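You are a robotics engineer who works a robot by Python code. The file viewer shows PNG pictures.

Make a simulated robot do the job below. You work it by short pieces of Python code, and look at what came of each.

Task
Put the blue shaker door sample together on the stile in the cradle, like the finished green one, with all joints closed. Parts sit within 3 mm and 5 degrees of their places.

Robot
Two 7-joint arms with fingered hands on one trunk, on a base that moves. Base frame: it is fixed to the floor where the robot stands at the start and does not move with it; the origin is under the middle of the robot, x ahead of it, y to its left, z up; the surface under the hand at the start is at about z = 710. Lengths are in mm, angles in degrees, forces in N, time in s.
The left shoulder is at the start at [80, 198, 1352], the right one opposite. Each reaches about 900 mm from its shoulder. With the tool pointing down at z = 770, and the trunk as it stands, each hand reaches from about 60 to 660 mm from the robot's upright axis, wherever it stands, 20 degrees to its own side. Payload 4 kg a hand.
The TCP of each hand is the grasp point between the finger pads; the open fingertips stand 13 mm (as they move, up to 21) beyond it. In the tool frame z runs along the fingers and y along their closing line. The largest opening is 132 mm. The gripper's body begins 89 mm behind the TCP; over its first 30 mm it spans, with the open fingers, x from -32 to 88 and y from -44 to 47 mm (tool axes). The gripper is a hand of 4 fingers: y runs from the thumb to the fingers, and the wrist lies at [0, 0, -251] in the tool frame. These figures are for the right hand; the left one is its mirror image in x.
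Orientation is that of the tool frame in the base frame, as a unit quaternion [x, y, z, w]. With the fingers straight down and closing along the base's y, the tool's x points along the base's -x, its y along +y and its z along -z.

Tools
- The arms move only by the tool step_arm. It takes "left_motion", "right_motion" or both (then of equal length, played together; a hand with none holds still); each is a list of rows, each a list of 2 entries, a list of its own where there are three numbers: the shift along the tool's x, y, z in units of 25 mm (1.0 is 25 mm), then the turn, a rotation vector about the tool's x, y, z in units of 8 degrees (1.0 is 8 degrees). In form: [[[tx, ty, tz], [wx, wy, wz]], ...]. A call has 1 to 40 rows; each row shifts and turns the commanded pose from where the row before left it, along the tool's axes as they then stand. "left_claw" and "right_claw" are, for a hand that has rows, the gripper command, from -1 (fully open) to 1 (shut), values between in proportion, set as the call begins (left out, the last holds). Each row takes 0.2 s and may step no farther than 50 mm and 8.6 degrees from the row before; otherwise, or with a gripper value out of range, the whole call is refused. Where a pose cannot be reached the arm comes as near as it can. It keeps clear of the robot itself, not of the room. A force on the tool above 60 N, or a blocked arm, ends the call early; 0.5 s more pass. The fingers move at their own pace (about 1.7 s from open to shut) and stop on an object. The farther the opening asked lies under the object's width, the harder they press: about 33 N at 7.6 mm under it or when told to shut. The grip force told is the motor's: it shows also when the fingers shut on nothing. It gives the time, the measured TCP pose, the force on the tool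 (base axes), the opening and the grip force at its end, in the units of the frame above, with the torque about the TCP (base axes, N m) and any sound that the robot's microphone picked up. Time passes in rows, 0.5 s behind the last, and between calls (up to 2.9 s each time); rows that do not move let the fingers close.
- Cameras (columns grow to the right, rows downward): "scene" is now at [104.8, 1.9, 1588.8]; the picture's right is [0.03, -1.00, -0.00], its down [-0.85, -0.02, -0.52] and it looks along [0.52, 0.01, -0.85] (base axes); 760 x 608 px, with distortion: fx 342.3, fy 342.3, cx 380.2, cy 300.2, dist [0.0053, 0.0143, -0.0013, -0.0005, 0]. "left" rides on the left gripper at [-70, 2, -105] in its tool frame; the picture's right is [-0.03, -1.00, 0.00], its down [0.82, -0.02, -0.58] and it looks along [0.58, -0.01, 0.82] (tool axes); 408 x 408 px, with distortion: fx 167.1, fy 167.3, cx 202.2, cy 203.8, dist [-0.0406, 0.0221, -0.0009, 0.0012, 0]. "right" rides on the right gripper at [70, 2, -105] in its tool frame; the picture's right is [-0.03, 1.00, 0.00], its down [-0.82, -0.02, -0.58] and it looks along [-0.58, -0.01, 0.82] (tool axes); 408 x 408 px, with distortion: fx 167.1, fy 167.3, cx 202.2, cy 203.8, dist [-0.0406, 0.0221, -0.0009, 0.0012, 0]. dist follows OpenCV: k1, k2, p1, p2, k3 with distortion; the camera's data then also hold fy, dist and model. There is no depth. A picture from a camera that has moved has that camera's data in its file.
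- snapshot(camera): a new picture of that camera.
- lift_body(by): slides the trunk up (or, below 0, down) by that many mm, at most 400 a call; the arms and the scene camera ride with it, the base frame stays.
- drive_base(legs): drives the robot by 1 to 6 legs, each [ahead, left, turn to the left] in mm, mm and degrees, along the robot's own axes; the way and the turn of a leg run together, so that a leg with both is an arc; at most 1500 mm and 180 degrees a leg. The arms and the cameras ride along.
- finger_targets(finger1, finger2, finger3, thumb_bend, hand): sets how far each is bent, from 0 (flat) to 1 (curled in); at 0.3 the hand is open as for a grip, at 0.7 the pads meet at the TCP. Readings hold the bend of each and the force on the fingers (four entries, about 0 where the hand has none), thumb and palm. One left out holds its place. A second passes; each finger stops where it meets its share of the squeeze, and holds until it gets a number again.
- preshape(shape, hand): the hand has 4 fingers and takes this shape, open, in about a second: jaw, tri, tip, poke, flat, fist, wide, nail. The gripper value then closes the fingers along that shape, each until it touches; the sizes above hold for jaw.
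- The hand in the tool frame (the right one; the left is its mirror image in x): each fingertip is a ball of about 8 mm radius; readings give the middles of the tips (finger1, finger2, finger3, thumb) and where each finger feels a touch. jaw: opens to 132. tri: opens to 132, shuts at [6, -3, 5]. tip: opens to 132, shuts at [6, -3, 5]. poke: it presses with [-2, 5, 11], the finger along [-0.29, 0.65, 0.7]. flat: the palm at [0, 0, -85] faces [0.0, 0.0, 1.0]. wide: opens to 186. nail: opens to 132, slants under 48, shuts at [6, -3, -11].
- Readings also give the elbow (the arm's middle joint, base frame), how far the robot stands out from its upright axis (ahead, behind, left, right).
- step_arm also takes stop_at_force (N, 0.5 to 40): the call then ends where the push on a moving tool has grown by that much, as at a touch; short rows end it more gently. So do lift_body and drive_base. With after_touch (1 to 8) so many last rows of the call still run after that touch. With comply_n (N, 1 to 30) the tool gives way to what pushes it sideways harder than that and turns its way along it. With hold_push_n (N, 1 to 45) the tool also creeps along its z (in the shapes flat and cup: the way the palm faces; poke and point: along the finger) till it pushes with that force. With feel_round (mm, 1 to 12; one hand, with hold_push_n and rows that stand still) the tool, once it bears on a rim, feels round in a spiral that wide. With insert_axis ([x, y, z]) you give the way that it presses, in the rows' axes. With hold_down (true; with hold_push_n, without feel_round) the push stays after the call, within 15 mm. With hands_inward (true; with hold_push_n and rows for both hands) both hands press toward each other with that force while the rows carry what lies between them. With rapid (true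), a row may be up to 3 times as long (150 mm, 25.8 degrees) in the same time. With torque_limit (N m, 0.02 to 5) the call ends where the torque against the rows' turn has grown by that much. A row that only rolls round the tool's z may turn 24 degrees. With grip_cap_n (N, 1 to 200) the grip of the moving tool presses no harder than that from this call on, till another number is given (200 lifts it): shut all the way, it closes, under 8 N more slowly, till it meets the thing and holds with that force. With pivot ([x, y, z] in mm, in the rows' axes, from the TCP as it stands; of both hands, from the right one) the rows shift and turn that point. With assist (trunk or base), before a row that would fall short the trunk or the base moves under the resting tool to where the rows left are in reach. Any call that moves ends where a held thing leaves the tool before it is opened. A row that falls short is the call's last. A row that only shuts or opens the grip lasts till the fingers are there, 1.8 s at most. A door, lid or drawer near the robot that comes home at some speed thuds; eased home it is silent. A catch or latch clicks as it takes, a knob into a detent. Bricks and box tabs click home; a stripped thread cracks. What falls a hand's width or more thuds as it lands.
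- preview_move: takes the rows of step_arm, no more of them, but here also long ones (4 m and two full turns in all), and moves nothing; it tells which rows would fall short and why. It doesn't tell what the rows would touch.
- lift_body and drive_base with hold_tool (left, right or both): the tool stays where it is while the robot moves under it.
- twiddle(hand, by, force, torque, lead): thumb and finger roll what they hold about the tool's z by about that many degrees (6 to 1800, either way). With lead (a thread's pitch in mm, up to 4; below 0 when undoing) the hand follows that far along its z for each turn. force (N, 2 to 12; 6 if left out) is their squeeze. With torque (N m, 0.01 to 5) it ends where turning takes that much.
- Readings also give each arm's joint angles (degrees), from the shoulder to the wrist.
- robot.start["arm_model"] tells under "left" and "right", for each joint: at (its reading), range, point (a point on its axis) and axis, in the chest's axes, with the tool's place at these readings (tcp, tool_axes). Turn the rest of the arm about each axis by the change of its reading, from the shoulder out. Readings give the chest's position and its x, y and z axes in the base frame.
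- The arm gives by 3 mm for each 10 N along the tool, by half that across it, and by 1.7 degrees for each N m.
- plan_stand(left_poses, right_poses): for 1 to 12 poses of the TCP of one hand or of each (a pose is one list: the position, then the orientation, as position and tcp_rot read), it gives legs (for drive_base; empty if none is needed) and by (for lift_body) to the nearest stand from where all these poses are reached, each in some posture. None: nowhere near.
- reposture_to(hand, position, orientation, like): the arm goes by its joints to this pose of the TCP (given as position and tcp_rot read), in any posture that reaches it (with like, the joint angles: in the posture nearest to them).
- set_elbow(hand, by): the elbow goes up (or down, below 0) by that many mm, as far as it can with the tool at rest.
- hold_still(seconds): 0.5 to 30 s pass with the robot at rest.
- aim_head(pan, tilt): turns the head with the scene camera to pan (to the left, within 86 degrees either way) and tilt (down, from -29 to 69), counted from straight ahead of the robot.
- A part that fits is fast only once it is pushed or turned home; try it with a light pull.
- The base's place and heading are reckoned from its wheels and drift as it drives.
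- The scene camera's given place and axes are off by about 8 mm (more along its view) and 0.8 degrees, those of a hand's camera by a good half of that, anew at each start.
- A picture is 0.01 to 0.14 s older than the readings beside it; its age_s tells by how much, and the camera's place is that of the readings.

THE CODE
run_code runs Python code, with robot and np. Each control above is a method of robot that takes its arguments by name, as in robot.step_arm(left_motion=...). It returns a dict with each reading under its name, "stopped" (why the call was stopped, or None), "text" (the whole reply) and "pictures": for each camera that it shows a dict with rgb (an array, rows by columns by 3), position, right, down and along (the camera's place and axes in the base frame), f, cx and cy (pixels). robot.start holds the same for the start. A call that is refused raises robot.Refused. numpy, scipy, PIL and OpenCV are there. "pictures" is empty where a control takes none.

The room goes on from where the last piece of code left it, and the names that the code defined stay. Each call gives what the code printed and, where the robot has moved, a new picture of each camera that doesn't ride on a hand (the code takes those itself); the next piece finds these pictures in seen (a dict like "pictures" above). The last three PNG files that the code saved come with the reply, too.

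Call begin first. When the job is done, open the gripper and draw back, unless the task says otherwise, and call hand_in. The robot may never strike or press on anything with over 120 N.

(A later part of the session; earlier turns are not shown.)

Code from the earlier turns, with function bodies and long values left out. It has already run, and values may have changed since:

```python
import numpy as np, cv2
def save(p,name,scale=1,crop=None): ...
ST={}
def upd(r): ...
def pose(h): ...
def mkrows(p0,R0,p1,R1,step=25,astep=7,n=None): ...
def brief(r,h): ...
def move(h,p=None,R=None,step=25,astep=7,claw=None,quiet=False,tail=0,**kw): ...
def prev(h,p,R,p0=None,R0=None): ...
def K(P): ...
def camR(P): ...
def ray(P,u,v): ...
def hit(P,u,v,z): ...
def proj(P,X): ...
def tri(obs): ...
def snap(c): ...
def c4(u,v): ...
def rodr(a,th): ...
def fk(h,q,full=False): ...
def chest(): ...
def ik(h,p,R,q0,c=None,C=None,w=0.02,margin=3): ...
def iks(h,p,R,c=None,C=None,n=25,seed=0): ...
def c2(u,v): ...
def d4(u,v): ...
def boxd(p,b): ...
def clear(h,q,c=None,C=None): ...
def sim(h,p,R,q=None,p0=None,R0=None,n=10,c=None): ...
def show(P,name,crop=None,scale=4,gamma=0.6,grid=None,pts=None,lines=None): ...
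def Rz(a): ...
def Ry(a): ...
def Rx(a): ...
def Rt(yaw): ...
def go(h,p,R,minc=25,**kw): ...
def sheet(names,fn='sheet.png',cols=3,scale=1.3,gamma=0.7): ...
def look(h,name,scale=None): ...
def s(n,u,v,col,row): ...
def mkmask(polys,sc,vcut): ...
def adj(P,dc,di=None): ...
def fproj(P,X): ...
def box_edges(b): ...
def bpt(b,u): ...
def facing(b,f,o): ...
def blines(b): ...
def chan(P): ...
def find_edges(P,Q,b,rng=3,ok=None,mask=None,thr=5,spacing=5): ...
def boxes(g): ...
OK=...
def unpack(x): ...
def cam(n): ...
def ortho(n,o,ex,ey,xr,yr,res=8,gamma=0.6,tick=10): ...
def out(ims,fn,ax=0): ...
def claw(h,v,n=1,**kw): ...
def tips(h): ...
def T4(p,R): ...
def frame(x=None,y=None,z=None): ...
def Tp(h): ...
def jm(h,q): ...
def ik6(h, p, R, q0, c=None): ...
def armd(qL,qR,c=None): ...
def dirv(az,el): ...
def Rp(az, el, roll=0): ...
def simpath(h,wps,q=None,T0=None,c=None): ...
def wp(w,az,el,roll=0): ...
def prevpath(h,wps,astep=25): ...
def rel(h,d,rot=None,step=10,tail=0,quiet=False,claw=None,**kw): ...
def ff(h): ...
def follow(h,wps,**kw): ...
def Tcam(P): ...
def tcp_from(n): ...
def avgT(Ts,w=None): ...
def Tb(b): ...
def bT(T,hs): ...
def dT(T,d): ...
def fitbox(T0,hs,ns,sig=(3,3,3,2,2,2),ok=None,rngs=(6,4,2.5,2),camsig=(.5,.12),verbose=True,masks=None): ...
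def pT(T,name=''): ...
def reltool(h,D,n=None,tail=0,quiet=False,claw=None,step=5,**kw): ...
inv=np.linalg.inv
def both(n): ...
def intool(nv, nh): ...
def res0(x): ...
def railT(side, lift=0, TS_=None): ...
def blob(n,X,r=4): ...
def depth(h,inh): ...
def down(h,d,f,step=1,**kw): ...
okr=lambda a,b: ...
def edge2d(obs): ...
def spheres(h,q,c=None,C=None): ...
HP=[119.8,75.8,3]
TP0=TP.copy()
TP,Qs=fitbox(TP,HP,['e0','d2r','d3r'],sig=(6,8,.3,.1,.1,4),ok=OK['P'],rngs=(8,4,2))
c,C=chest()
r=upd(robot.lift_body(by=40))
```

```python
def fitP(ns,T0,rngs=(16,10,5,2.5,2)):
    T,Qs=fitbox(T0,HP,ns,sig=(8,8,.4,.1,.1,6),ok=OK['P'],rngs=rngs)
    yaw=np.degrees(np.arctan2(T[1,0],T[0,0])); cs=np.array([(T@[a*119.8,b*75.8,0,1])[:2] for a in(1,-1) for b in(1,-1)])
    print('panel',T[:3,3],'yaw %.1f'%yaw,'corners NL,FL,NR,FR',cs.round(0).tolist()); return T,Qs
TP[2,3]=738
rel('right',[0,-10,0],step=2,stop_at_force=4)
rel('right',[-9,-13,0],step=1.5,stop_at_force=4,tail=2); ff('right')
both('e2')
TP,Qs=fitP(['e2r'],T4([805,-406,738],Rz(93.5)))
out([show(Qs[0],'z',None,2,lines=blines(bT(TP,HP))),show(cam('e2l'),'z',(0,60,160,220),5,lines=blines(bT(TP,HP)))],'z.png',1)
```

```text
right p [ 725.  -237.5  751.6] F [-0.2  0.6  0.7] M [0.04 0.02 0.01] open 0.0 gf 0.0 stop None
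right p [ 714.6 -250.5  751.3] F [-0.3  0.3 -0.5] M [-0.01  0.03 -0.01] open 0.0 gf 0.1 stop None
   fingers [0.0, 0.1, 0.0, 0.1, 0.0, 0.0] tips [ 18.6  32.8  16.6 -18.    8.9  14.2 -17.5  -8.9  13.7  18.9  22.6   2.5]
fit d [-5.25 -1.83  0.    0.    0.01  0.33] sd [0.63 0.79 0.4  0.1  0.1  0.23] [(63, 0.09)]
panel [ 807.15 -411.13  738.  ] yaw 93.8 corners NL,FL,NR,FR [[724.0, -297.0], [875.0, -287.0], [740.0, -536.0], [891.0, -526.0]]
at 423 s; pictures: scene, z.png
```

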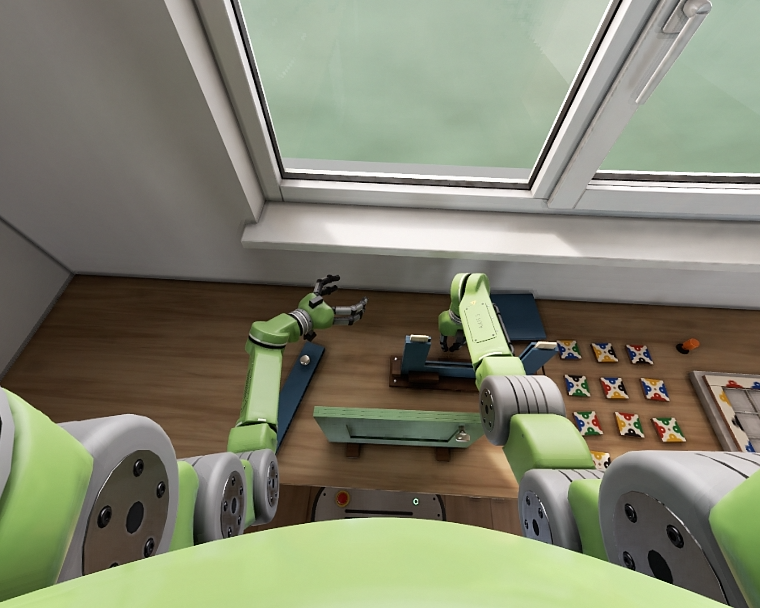

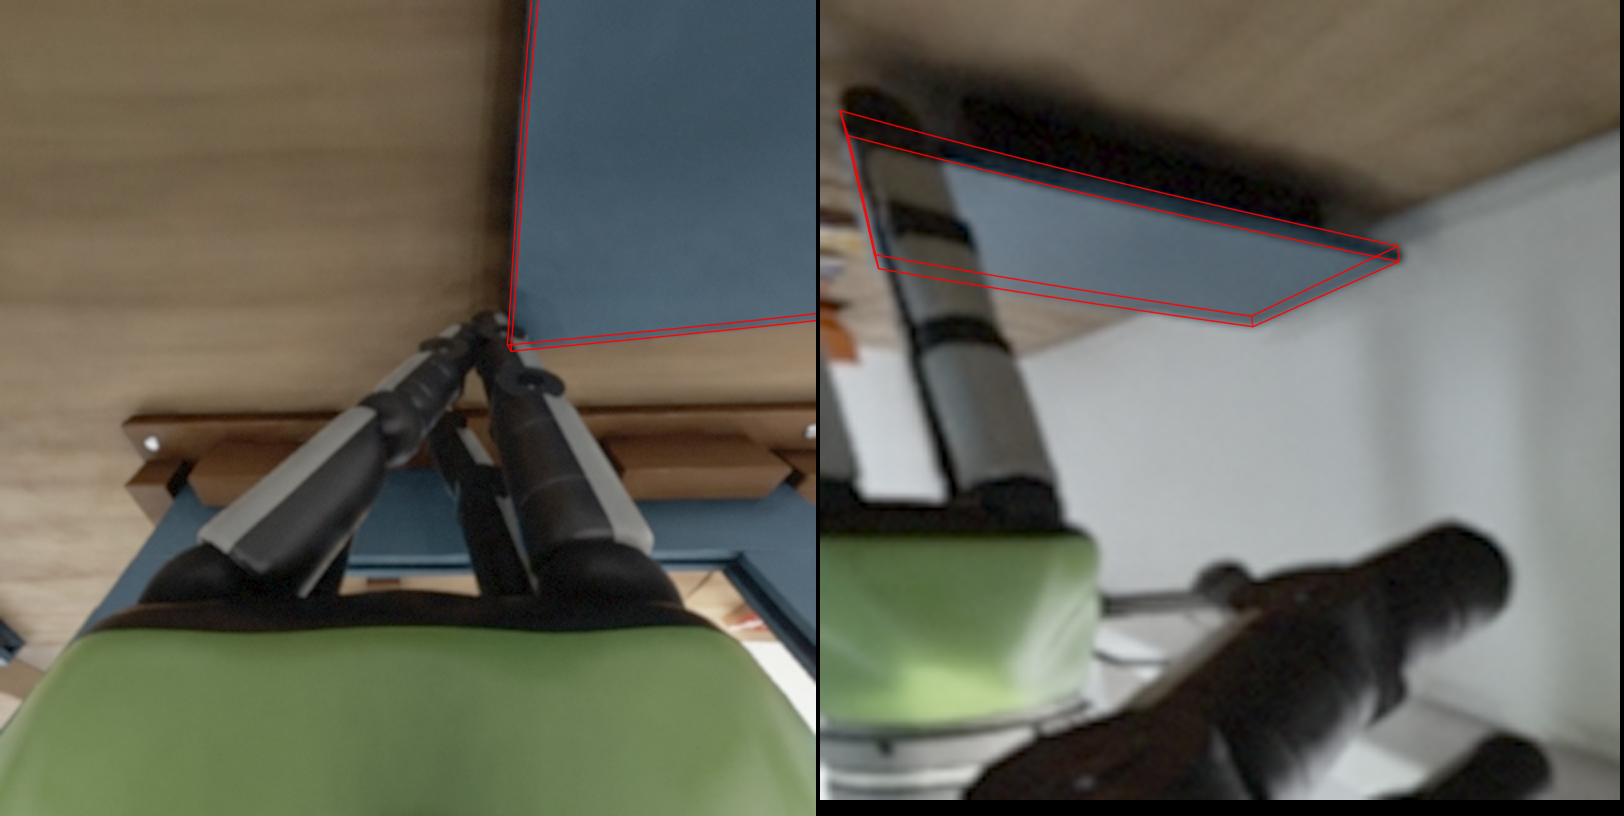

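```python
def yawof(T): return np.degrees(np.arctan2(T[1,0],T[0,0]))
for i in range(2):
    r=rel('right',[-11,-11,0],step=1.5,stop_at_force=4,tail=2)
    both('e3')
    TP,Qs=fitP(['e3r'],T4(TP[:3,3]+[-4,-5,0],Rz(yawof(TP)+3.8)))
    if r['stopped']: break
print(clear('right',ST['right_joint angles']))
out([show(Qs[0],'z',None,2,lines=blines(bT(TP,HP))),show(cam('e3l'),'z',(0,60,160,220),5,lines=blines(bT(TP,HP)))],'z.png',1)
```

```text
right p [ 703.9 -263.3  753.6] F [-0.6  1.1 -0.4] M [0.01 0.05 0.02] open 0.0 gf 0.0 stop None
fit d [-2.51 -3.46 -0.    0.    0.01 -0.32] sd [0.62 0.79 0.4  0.1  0.1  0.22] [(62, 0.07)]
panel [ 806.91 -418.15  738.  ] yaw 97.3 corners NL,FL,NR,FR [[716.0, -309.0], [867.0, -290.0], [747.0, -547.0], [897.0, -527.0]]
right p [ 692.1 -272.5  752.3] F [-0.5  1.6 -0.5] M [ 0.03 -0.01 -0.01] open 0.0 gf 0.1 stop None
fit d [ 0.03 -0.15 -0.   -0.   -0.   -1.58] sd [0.61 0.79 0.4  0.1  0.1  0.22] [(62, 0.06)]
panel [ 803.06 -423.1   738.  ] yaw 99.5 corners NL,FL,NR,FR [[708.0, -317.0], [858.0, -292.0], [748.0, -554.0], [898.0, -529.0]]
{'green': (32, 'fa0'), 'sill': (96, 'cam'), 'wall': (108, 'cam'), 'window': (200, 'cam'), 'table': (69, 'kn'), 'railA': (63, 'kn'), 'stile1': (7, 'kn'), 'railB': (33, 'kn'), 'stile2': (336, 'kn'), 'stile2b': (360, 'kn')}
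at 428 s; pictures: scene, z.png
```

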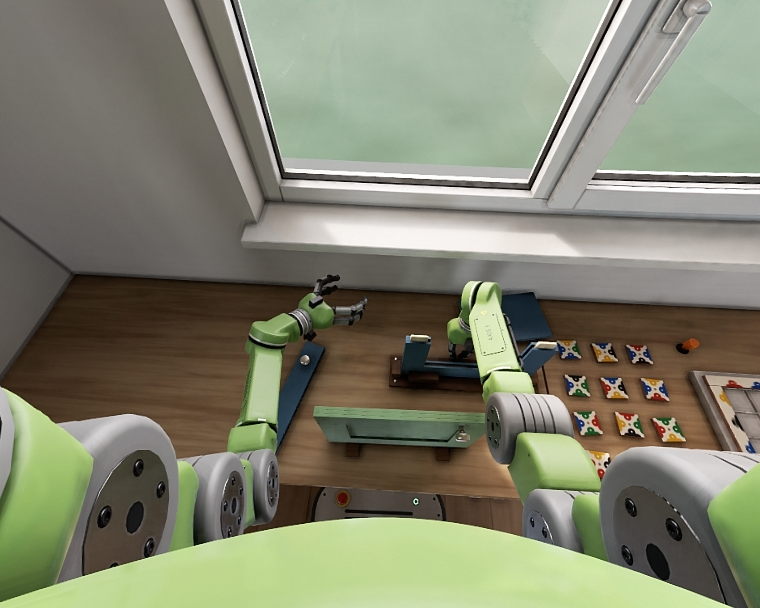

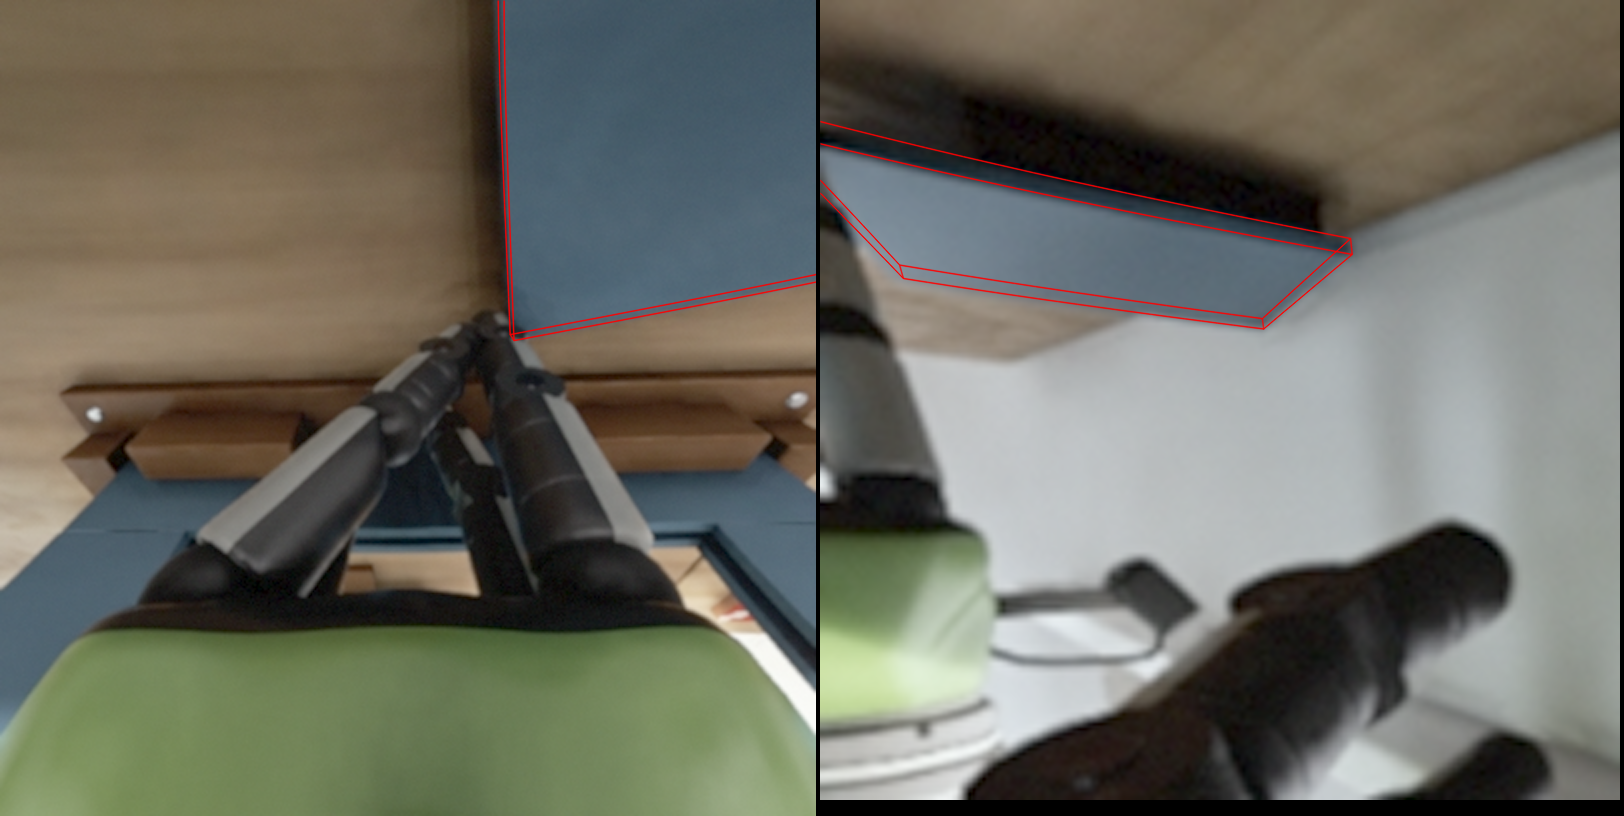

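```python
rel('right',[0,4,0],step=2,quiet=True); rel('right',[8,0,0],step=3,quiet=True)
r=rel('right',[-8,-15,0],step=1.5,stop_at_force=4,tail=2)
both('e4')
TP,Qs=fitP(['e4r'],T4(TP[:3,3]+[-4,-5,0],Rz(yawof(TP)+2.8)))
rel('right',[3,12,0],step=3,quiet=True)
go('right',[730,-270,830],Rt(178.7),minc=5,step=10)
go('right',[745,-350,860],Rt(102),minc=15,step=15,tail=2)
look('right','e5')
TP,Qs=fitP(['e4r','e5'],TP,rngs=(6,3,2))
out([show(Q,'z',None,2,lines=blines(bT(TP,HP))) for Q in Qs],'z.png',1)
```

```text
right p [ 691.6 -283.1  752.5] F [-0.2  1.4  0. ] M [-0.01 -0.02  0.01] open 0.0 gf 0.0 stop None
fit d [-4.77  2.68  0.01  0.   -0.   -0.4 ] sd [0.61 0.82 0.4  0.1  0.1  0.22] [(63, 0.06)]
panel [ 797.46 -433.33  738.  ] yaw 101.9 corners NL,FL,NR,FR [[699.0, -332.0], [847.0, -300.0], [748.0, -566.0], [896.0, -535.0]]
right p [ 731.1 -268.9  829.6] F [0.  0.3 0.4] M [0.   0.03 0.01] open 0.0 gf 0.1 stop None
   err [ 1.1  1.1 -0.4] ang 0.0 J [-0.1, -0.4, 50.8, 34.6, 148.2, 102.4, -120.5]
   clearance (25, 'sill', 'cam')
right p [ 745.9 -350.3  860.2] F [-0.8  0.5 -0.1] M [ 0.01 -0.01 -0.02] open 0.0 gf 0.0 stop None
   err [ 0.9 -0.3  0.2] ang 0.3 J [9.8, 5.6, 45.5, 38.7, 144.9, 109.3, -57.2]
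   clearance (41, 'railA', 'kn')
fit d [ 0.5   0.61  0.56 -0.02 -0.04 -0.19] sd [0.48 0.55 0.38 0.1  0.1  0.15] [(61, 0.09), (143, 0.2)]
panel [ 796.76 -432.96  738.56] yaw 101.7 corners NL,FL,NR,FR [[698.0, -331.0], [847.0, -300.0], [747.0, -566.0], [895.0, -535.0]]
at 439 s; pictures: scene, z.png
```

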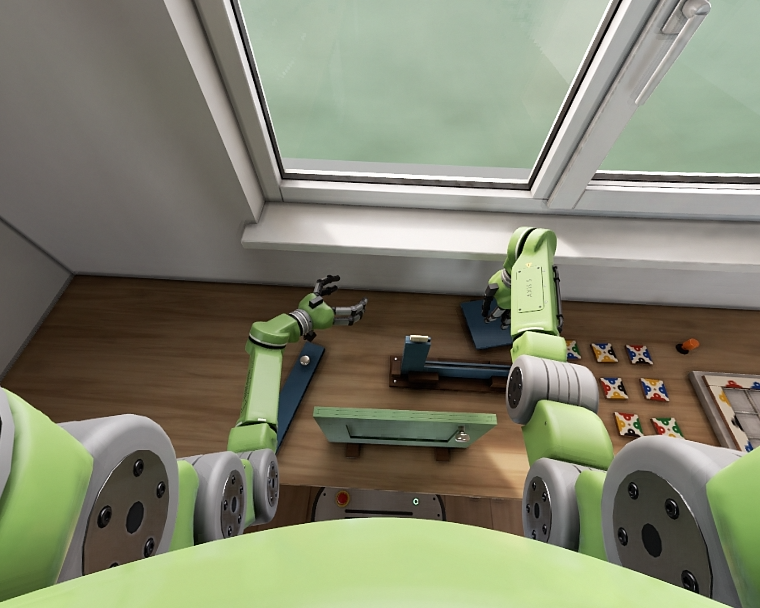

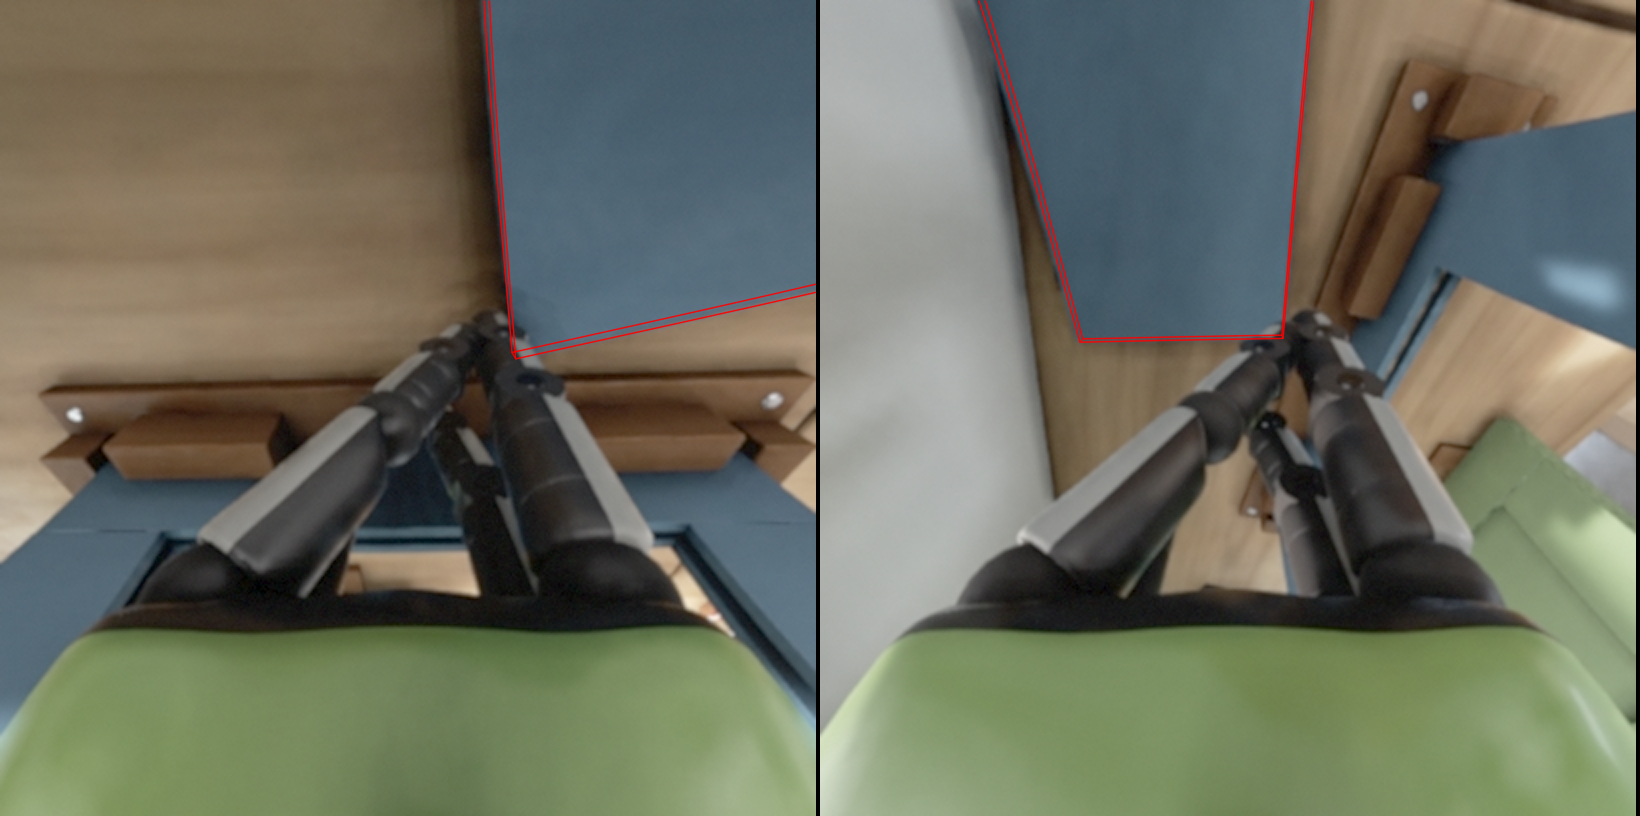

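```python
r=upd(robot.lift_body(by=-55)); print(r['chest position'],ST['left_position'],clear('left',ST['left_joint angles']))
ya=yawof(TP); gP=(TP@[30,0,0,1])[:3]; print(gP)
RPk=Rz(ya-90)@Ry(-2.5)@Rt(90)
go('right',[770,gP[1],790],RPk,minc=12,step=10)
r=upd(robot.preshape(shape='wide',hand='right'))
claw('right',-0.64,6); print(ST['right_opening'],tips('right').ravel()); look('right','g0')
a=ortho(intool('g0','g0'),[22,0,0],[0,1,0],[0,0,1],(-115,115),(-95,20),5,0.5,10)
out([a],'z.png'); show('e5','z2',(90,110,150,180),10,0.45,grid=10)
print(clear('right',ST['right_joint angles']),ST['stands out'][0]+197.5)
```

```text
[200.2, -72.7, 1338.7] [785.3, 31.4, 811.1] {'green': (31, 'fa0'), 'sill': (98, 'kn'), 'wall': (79, 'kn'), 'window': (171, 'kn'), 'table': (47, 'cam'), 'railA': (400, 'kn'), 'stile1': (116, 'kn'), 'railB': (129, 'kn'), 'stile2': (29, 'cam'), 'stile2b': (31, 'cam')}
[ 790.66 -403.59  738.59]
right p [ 768.9 -403.   789.2] F [ 0.2  0.3 -0.6] M [0. 0. 0.] open 0.0 gf 0.0 stop None
   err [-1.1   0.59 -0.8 ] ang 0.3 J [15.8, 14.4, 38.1, 32.9, 150.4, 99.9, -58.1]
   clearance (39, 'sill', 'wr')
151.6 [ 17.9  84.6  -1.1 -17.9  83.6  -0.7 -17.3 -83.3  -0.2  18.6 -84.3  -1.5]
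{'green': (72, 'fa0'), 'sill': (40, 'wr'), 'wall': (39, 'kn'), 'window': (131, 'kn'), 'table': (105, 'kn'), 'railA': (38, 'kn'), 'stile1': (48, 'kn'), 'railB': (158, 'fa0'), 'stile2': (497, 'kn'), 'stile2b': (525, 'kn')} 866.5
at 446 s; pictures: scene, z.png, z2.png
```

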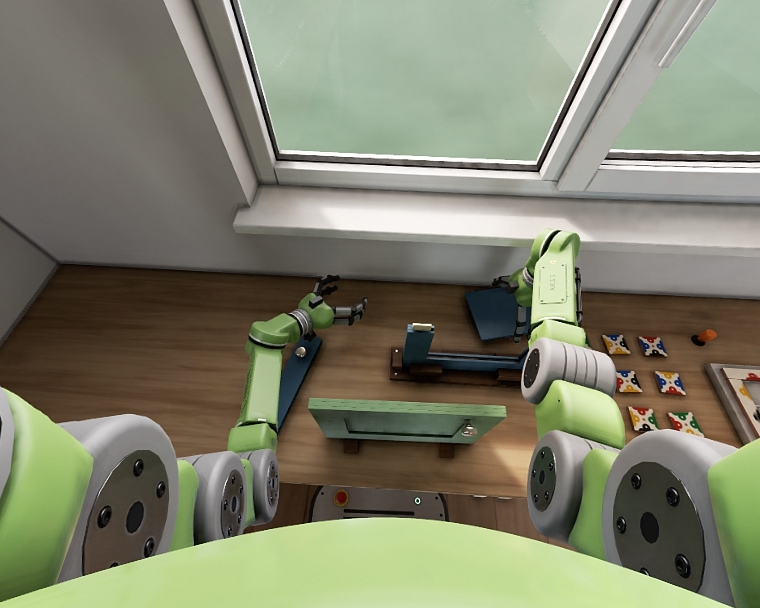

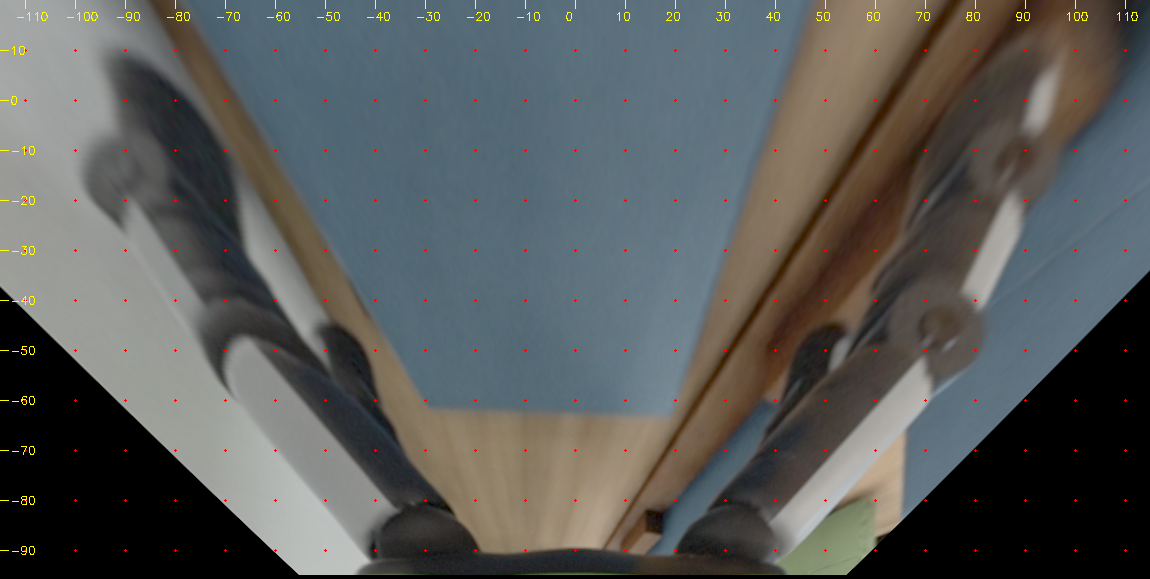

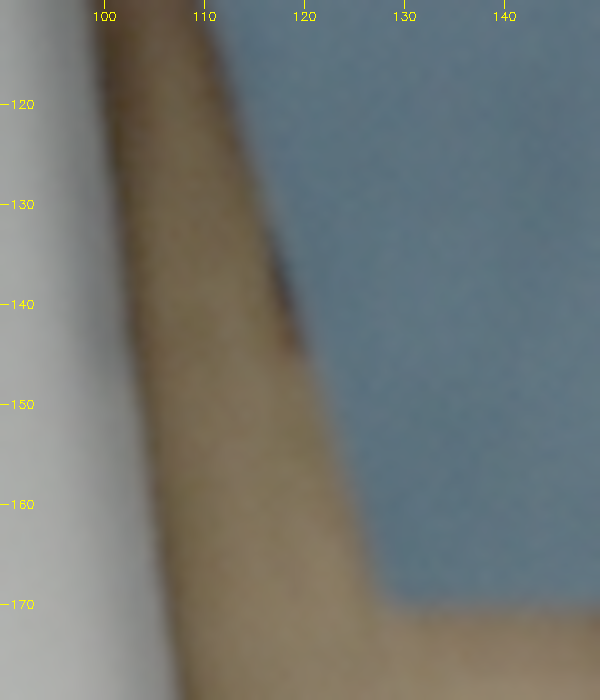

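```python
claw('right',-0.76,6); print(ST['right_opening'],tips('right').ravel())
go('right',[gP[0]-0.5,gP[1],760],RPk,minc=5,step=6,tail=2,stop_at_force=3)
look('right','g1')
TP,Qs=fitP(['g1'],TP,rngs=(6,3,2)); pT(inv(TP)@tcp_from('g1'),'tool in panel'); print(ST['stands out'][0]+197.5, clear('right',ST['right_joint angles']))
show(Qs[0],'z',None,2,lines=blines(bT(TP,HP)))
```

```text
163.9 [ 17.6  89.9  -4.6 -18.5  90.2  -5.3 -18.  -90.7  -5.5  19.5 -90.   -4.7]
right p [ 791.1 -404.8  760.7] F [0.  0.6 0.6] M [ 0.02 -0.04  0.01] open 163.9 gf 0.0 stop None
   err [ 0.94 -1.21  0.7 ] ang 0.5 J [15.2, 25.8, 25.8, 26.6, 154.4, 90.4, -53.6]
   clearance (16, 'wall', 'kn')
fit d [-1.39 -1.71  0.97 -0.02 -0.02 -0.08] sd [0.72 0.61 0.32 0.09 0.09 0.15] [(157, 0.07)]
panel [ 798.72 -433.98  739.53] yaw 101.7 corners NL,FL,NR,FR [[700.0, -332.0], [849.0, -301.0], [749.0, -567.0], [897.0, -536.0]]
tool in panel [30.75  1.92 21.92] X [-1.0, 0.005, 0.003] Y [0.005, 0.999, -0.045] Z [-0.003, -0.045, -0.999]
894.5 {'green': (88, 'fa0'), 'sill': (20, 'wr'), 'wall': (16, 'kn'), 'window': (108, 'kn'), 'table': (76, 'kn'), 'railA': (47, 'fa'), 'stile1': (46, 'kn'), 'railB': (153, 'fa0'), 'stile2': (494, 'kn'), 'stile2b': (525, 'kn')}
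at 450 s; pictures: scene, z.png
```

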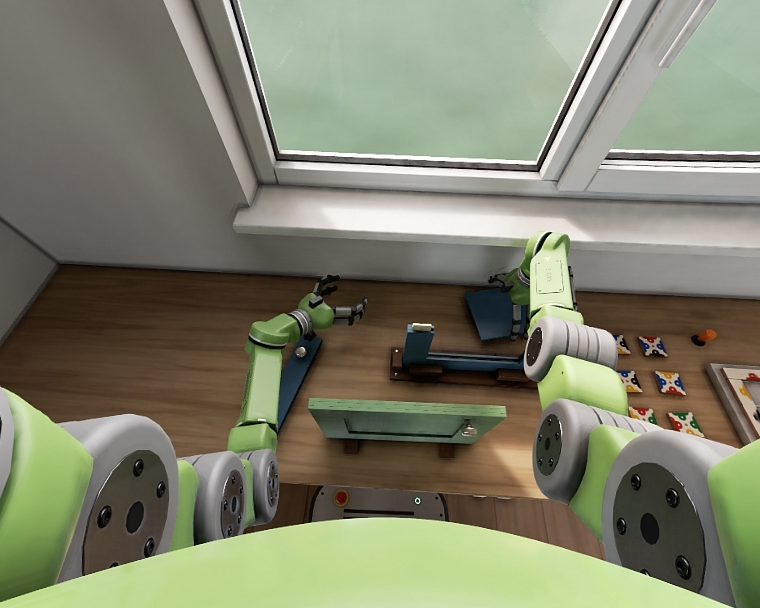

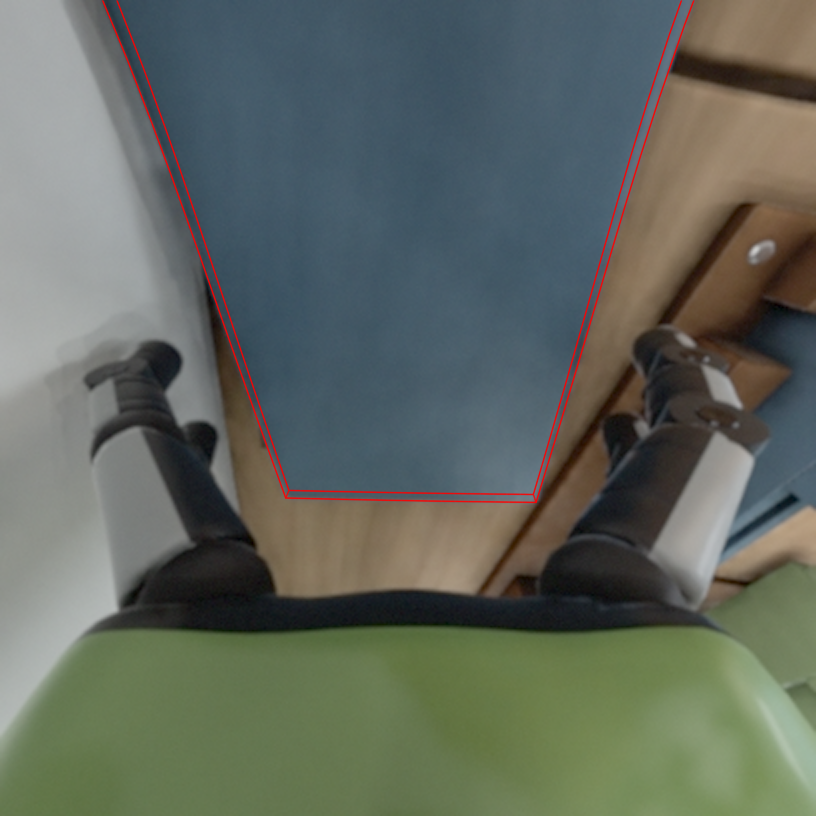

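```python
r=rel('right',[0,0,-31.5],step=2,stop_at_force=2.5); ff('right'); print(clear('right',ST['right_joint angles']))
if not r['stopped']:
    r=rel('right',[-21,-1,0],step=1.5,stop_at_force=4,tail=2); ff('right')
both('g2')
TP,Qs=fitP(['g2r'],T4(TP[:3,3]+[-15,-1,-1],Rz(yawof(TP)))); pT(inv(TP)@tcp_from('g2r'),'tool in panel'); print(clear('right',ST['right_joint angles']))
out([show(Qs[0],'z',None,2,lines=blines(bT(TP,HP))),show(cam('g2l'),'z',(0,90,160,250),5)],'z.png',1)
```

```text
right p [ 789.8 -405.1  729.2] F [-1.6  0.   1. ] M [ 0.01  0.01 -0.04] open 163.9 gf 0.0 stop None
   fingers [0.0, 0.0, 0.0, 0.0, 0.0, 0.0] tips [ 17.6  89.9  -4.6 -18.5  90.2  -5.3 -18.  -90.7  -5.5  19.5 -90.   -4.7]
{'green': (92, 'fa0'), 'sill': (16, 'fa'), 'wall': (16, 'kn'), 'window': (108, 'kn'), 'table': (44, 'kn'), 'railA': (31, 'fa'), 'stile1': (43, 'kn'), 'railB': (150, 'fa0'), 'stile2': (490, 'kn'), 'stile2b': (521, 'wr')}
right p [ 770.3 -404.9  729.3] F [0.5 0.6 0.8] M [ 0.   -0.01 -0.02] open 163.3 gf 0.1 stop None
   fingers [0.0, 0.0, 0.0, 0.1, 0.7, 0.0] tips [ 17.6  89.9  -4.6 -18.5  90.2  -5.3 -18.  -90.7  -5.5  19.5 -90.   -4.7]
fit d [-2.86  3.25  0.95 -0.01 -0.01  3.71] sd [0.7  0.58 0.32 0.09 0.09 0.14] [(138, 0.09)]
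panel [ 781.12 -438.43  739.48] yaw 105.4 corners NL,FL,NR,FR [[676.0, -343.0], [822.0, -303.0], [740.0, -574.0], [886.0, -534.0]]
tool in panel [34.53  2.48 -9.47] X [-0.998, 0.069, 0.001] Y [0.069, 0.996, -0.048] Z [-0.005, -0.048, -0.999]
{'green': (66, 'fa0'), 'sill': (37, 'fa'), 'wall': (37, 'kn'), 'window': (129, 'kn'), 'table': (45, 'kn'), 'railA': (17, 'fa'), 'stile1': (22, 'kn'), 'railB': (146, 'fa0'), 'stile2': (489, 'kn'), 'stile2b': (521, 'wr')}
at 458 s; pictures: scene, z.png
```

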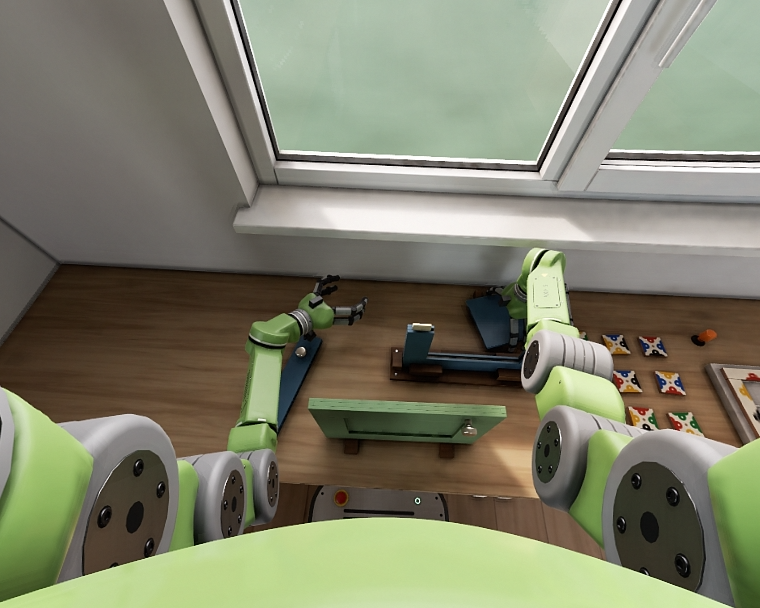

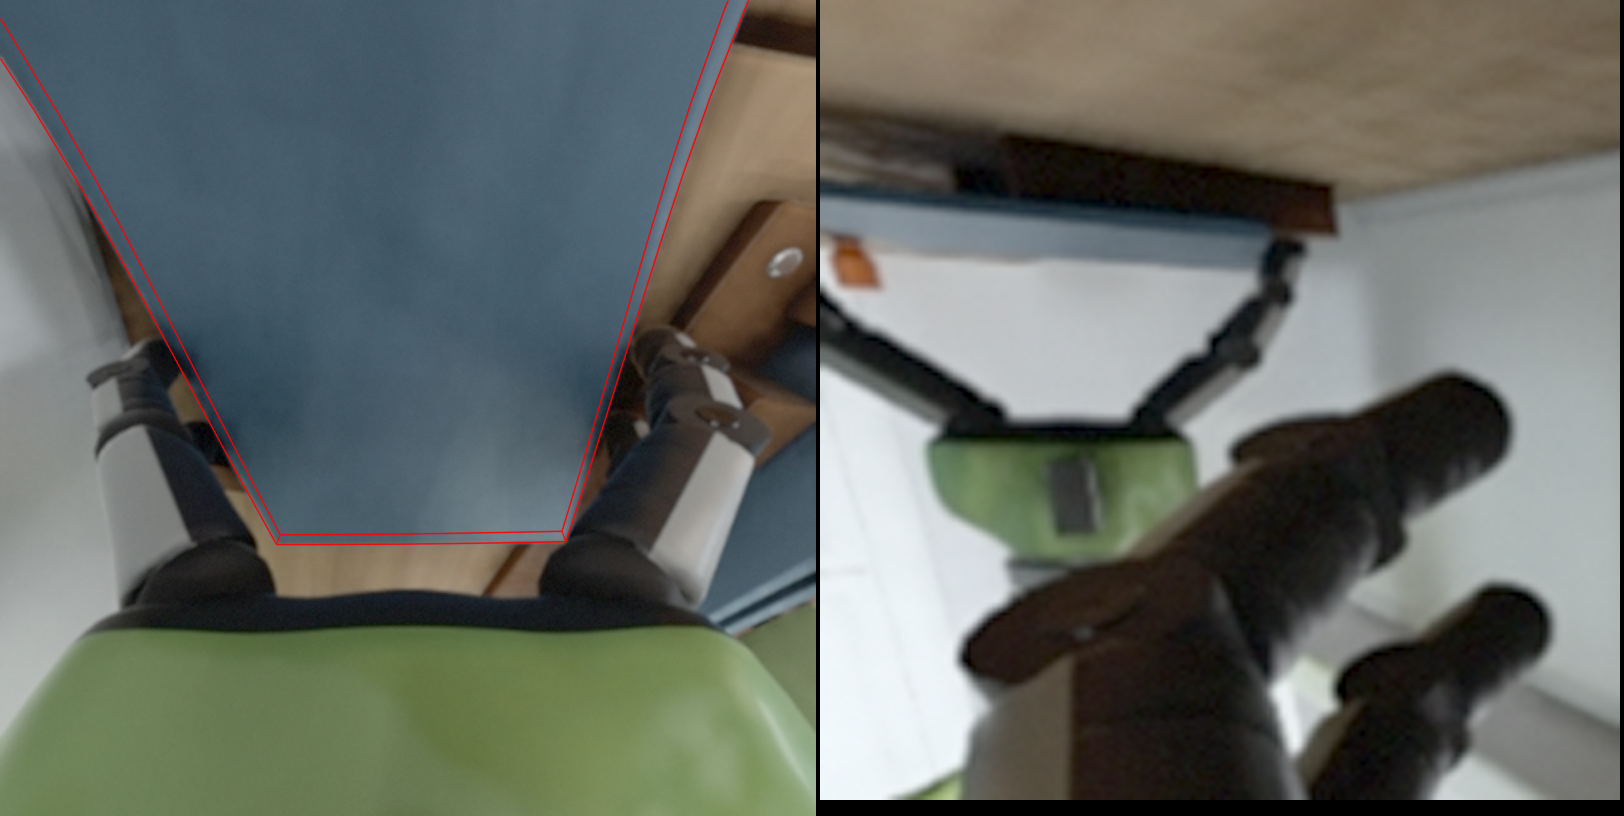

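```python
TP[2,3]=737.7
Tg=TP@T4([25,0,730.5-737.7],frame(x=[-1,0,0],z=[0,0,-1]))
claw('right',-0.8,4)
go('right',Tg[:3,3],Tg[:3,:3],step=2,astep=1,minc=8,stop_at_force=3,tail=2)
look('right','g3'); TP,Qs=fitP(['g3'],TP,rngs=(6,3,2)); pT(inv(TP)@tcp_from('g3'),'tool in panel')
r=claw('right',-0.3,6,grip_cap_n=12); brief(r,'right'); ff('right'); print([l for l in r['text'].split('\n') if 'touch' in l])
r=upd(robot.hold_still(seconds=2)); brief(r,'right'); ff('right')
both('g4')
out([show(cam('g4r'),'z',None,2),show(cam('g4l'),'z',(0,90,160,250),5)],'z.png',1)
```

```text
right p [ 773.8 -415.8  730.8] F [0.2 0.5 0.7] M [-0.02  0.04 -0.02] open 165.9 gf 0.0 stop None
   err [-0.69 -1.47  0.3 ] ang 0.1 J [16.4, 30.9, 18.3, 22.8, 155.3, 85.3, -56.7]
   clearance (22, 'sill', 'fa')
fit d [ 0.63 -0.4   0.88  0.02 -0.01  0.13] sd [0.71 0.59 0.32 0.09 0.08 0.14] [(157, 0.11)]
panel [ 781.34 -437.72  738.58] yaw 105.5 corners NL,FL,NR,FR [[676.0, -343.0], [822.0, -302.0], [740.0, -573.0], [886.0, -533.0]]
tool in panel [23.19  2.37 -8.83] X [-1.0, -0.001, -0.002] Y [-0.001, 1.0, 0.0] Z [0.002, 0.0, -1.0]
right p [ 774.4 -416.   731.6] F [0.7 0.1 3.7] M [ 0.06 -0.08  0.02] open 154.8 gf 11.7 stop None
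   fingers [11.0, 13.3, 12.6, 0.0, 12.0, 0.0] tips [ 18.5  84.1  -2.7 -17.8  84.1  -0.5 -18.1 -84.1  -1.   19.  -83.7  -1.4]
['right_touch: [[17.7, 77.5, -8.4], [-18.1, 77.8, -8.3], [-18.1, -76.9, -8.0], [18.4, -78.4, -7.7]]']
right p [ 774.4 -416.   731.6] F [-1.1 -0.3  2.6] M [ 0.06 -0.09  0.02] open 154.8 gf 11.9 stop None
   fingers [11.1, 13.2, 12.6, 0.0, 11.9, 0.1] tips [ 18.5  84.1  -2.7 -17.8  84.1  -0.5 -18.1 -84.1  -1.   19.  -83.7  -1.4]
at 464 s; pictures: scene, z.png
```

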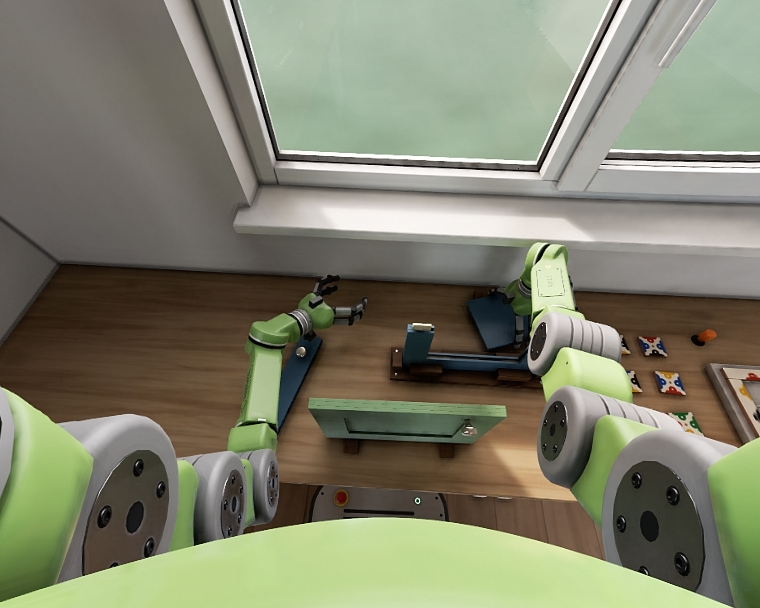

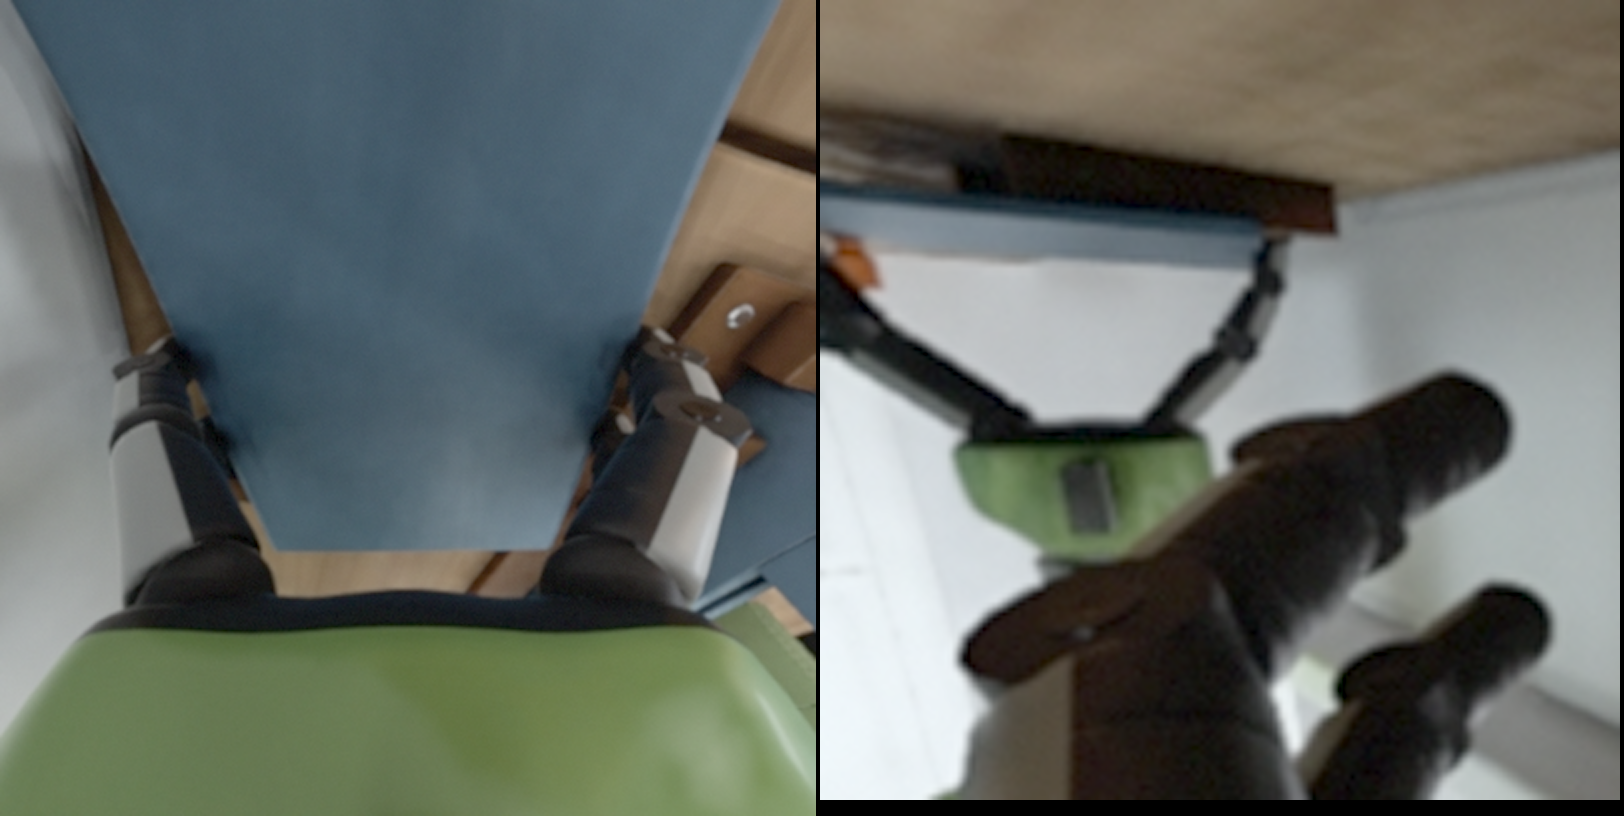

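```python
def touch(h): print('   touch',ST.get(h+'_touch'),'open',ST[h+'_opening'],'gf',ST[h+'_grasp_force'],'F',ST[h+'_force'])
rel('right',[0,0,7],step=1,tail=2); touch('right'); look('right','g5')
r=upd(robot.hold_still(seconds=10)); touch('right'); both('g6')
for n in('g4r','g5','g6r'):
    T,_=fitbox(inv(tcp_from('g4r'))@TP,HP,[intool(n,n)],sig=(4,4,4,3,3,3),ok=OK['P'],camsig=(.01,.01),rngs=(8,4,2),verbose=False); pT(T,n)
out([show(cam('g6r'),'z',None,2),show(cam('g6l'),'z',(0,90,160,250),5)],'z.png',1)
```

```text
right p [ 773.5 -415.9  737.7] F [ 0.2  0.5 -0.8] M [ 0.03  0.02 -0.01] open 154.3 gf 11.9 stop None
   touch [[17.9, 77.6, -7.7], [-17.4, 77.4, -7.4], [-18.1, -77.3, -6.8], [19.2, -76.8, -8.6]] open 154.3 gf 11.9 F [0.2, 0.5, -0.8]
   touch [[18.1, 77.7, -7.9], [-17.3, 77.4, -7.6], [-17.6, -77.2, -7.2], [19.5, -77.6, -6.3]] open 153.7 gf 11.9 F [-0.5, 0.2, -1.7]
g4r [23.73 -0.12 -8.96] X [-1.0, 0.004, -0.001] Y [0.004, 1.0, -0.006] Z [0.001, -0.006, -1.0]
g5 [23.83 -0.04 -8.56] X [-1.0, 0.003, -0.001] Y [0.003, 1.0, -0.007] Z [0.001, -0.007, -1.0]
g6r [23.88  0.24 -8.39] X [-1.0, 0.002, -0.004] Y [0.002, 1.0, -0.007] Z [0.004, -0.007, -1.0]
at 476 s; pictures: scene, z.png
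```

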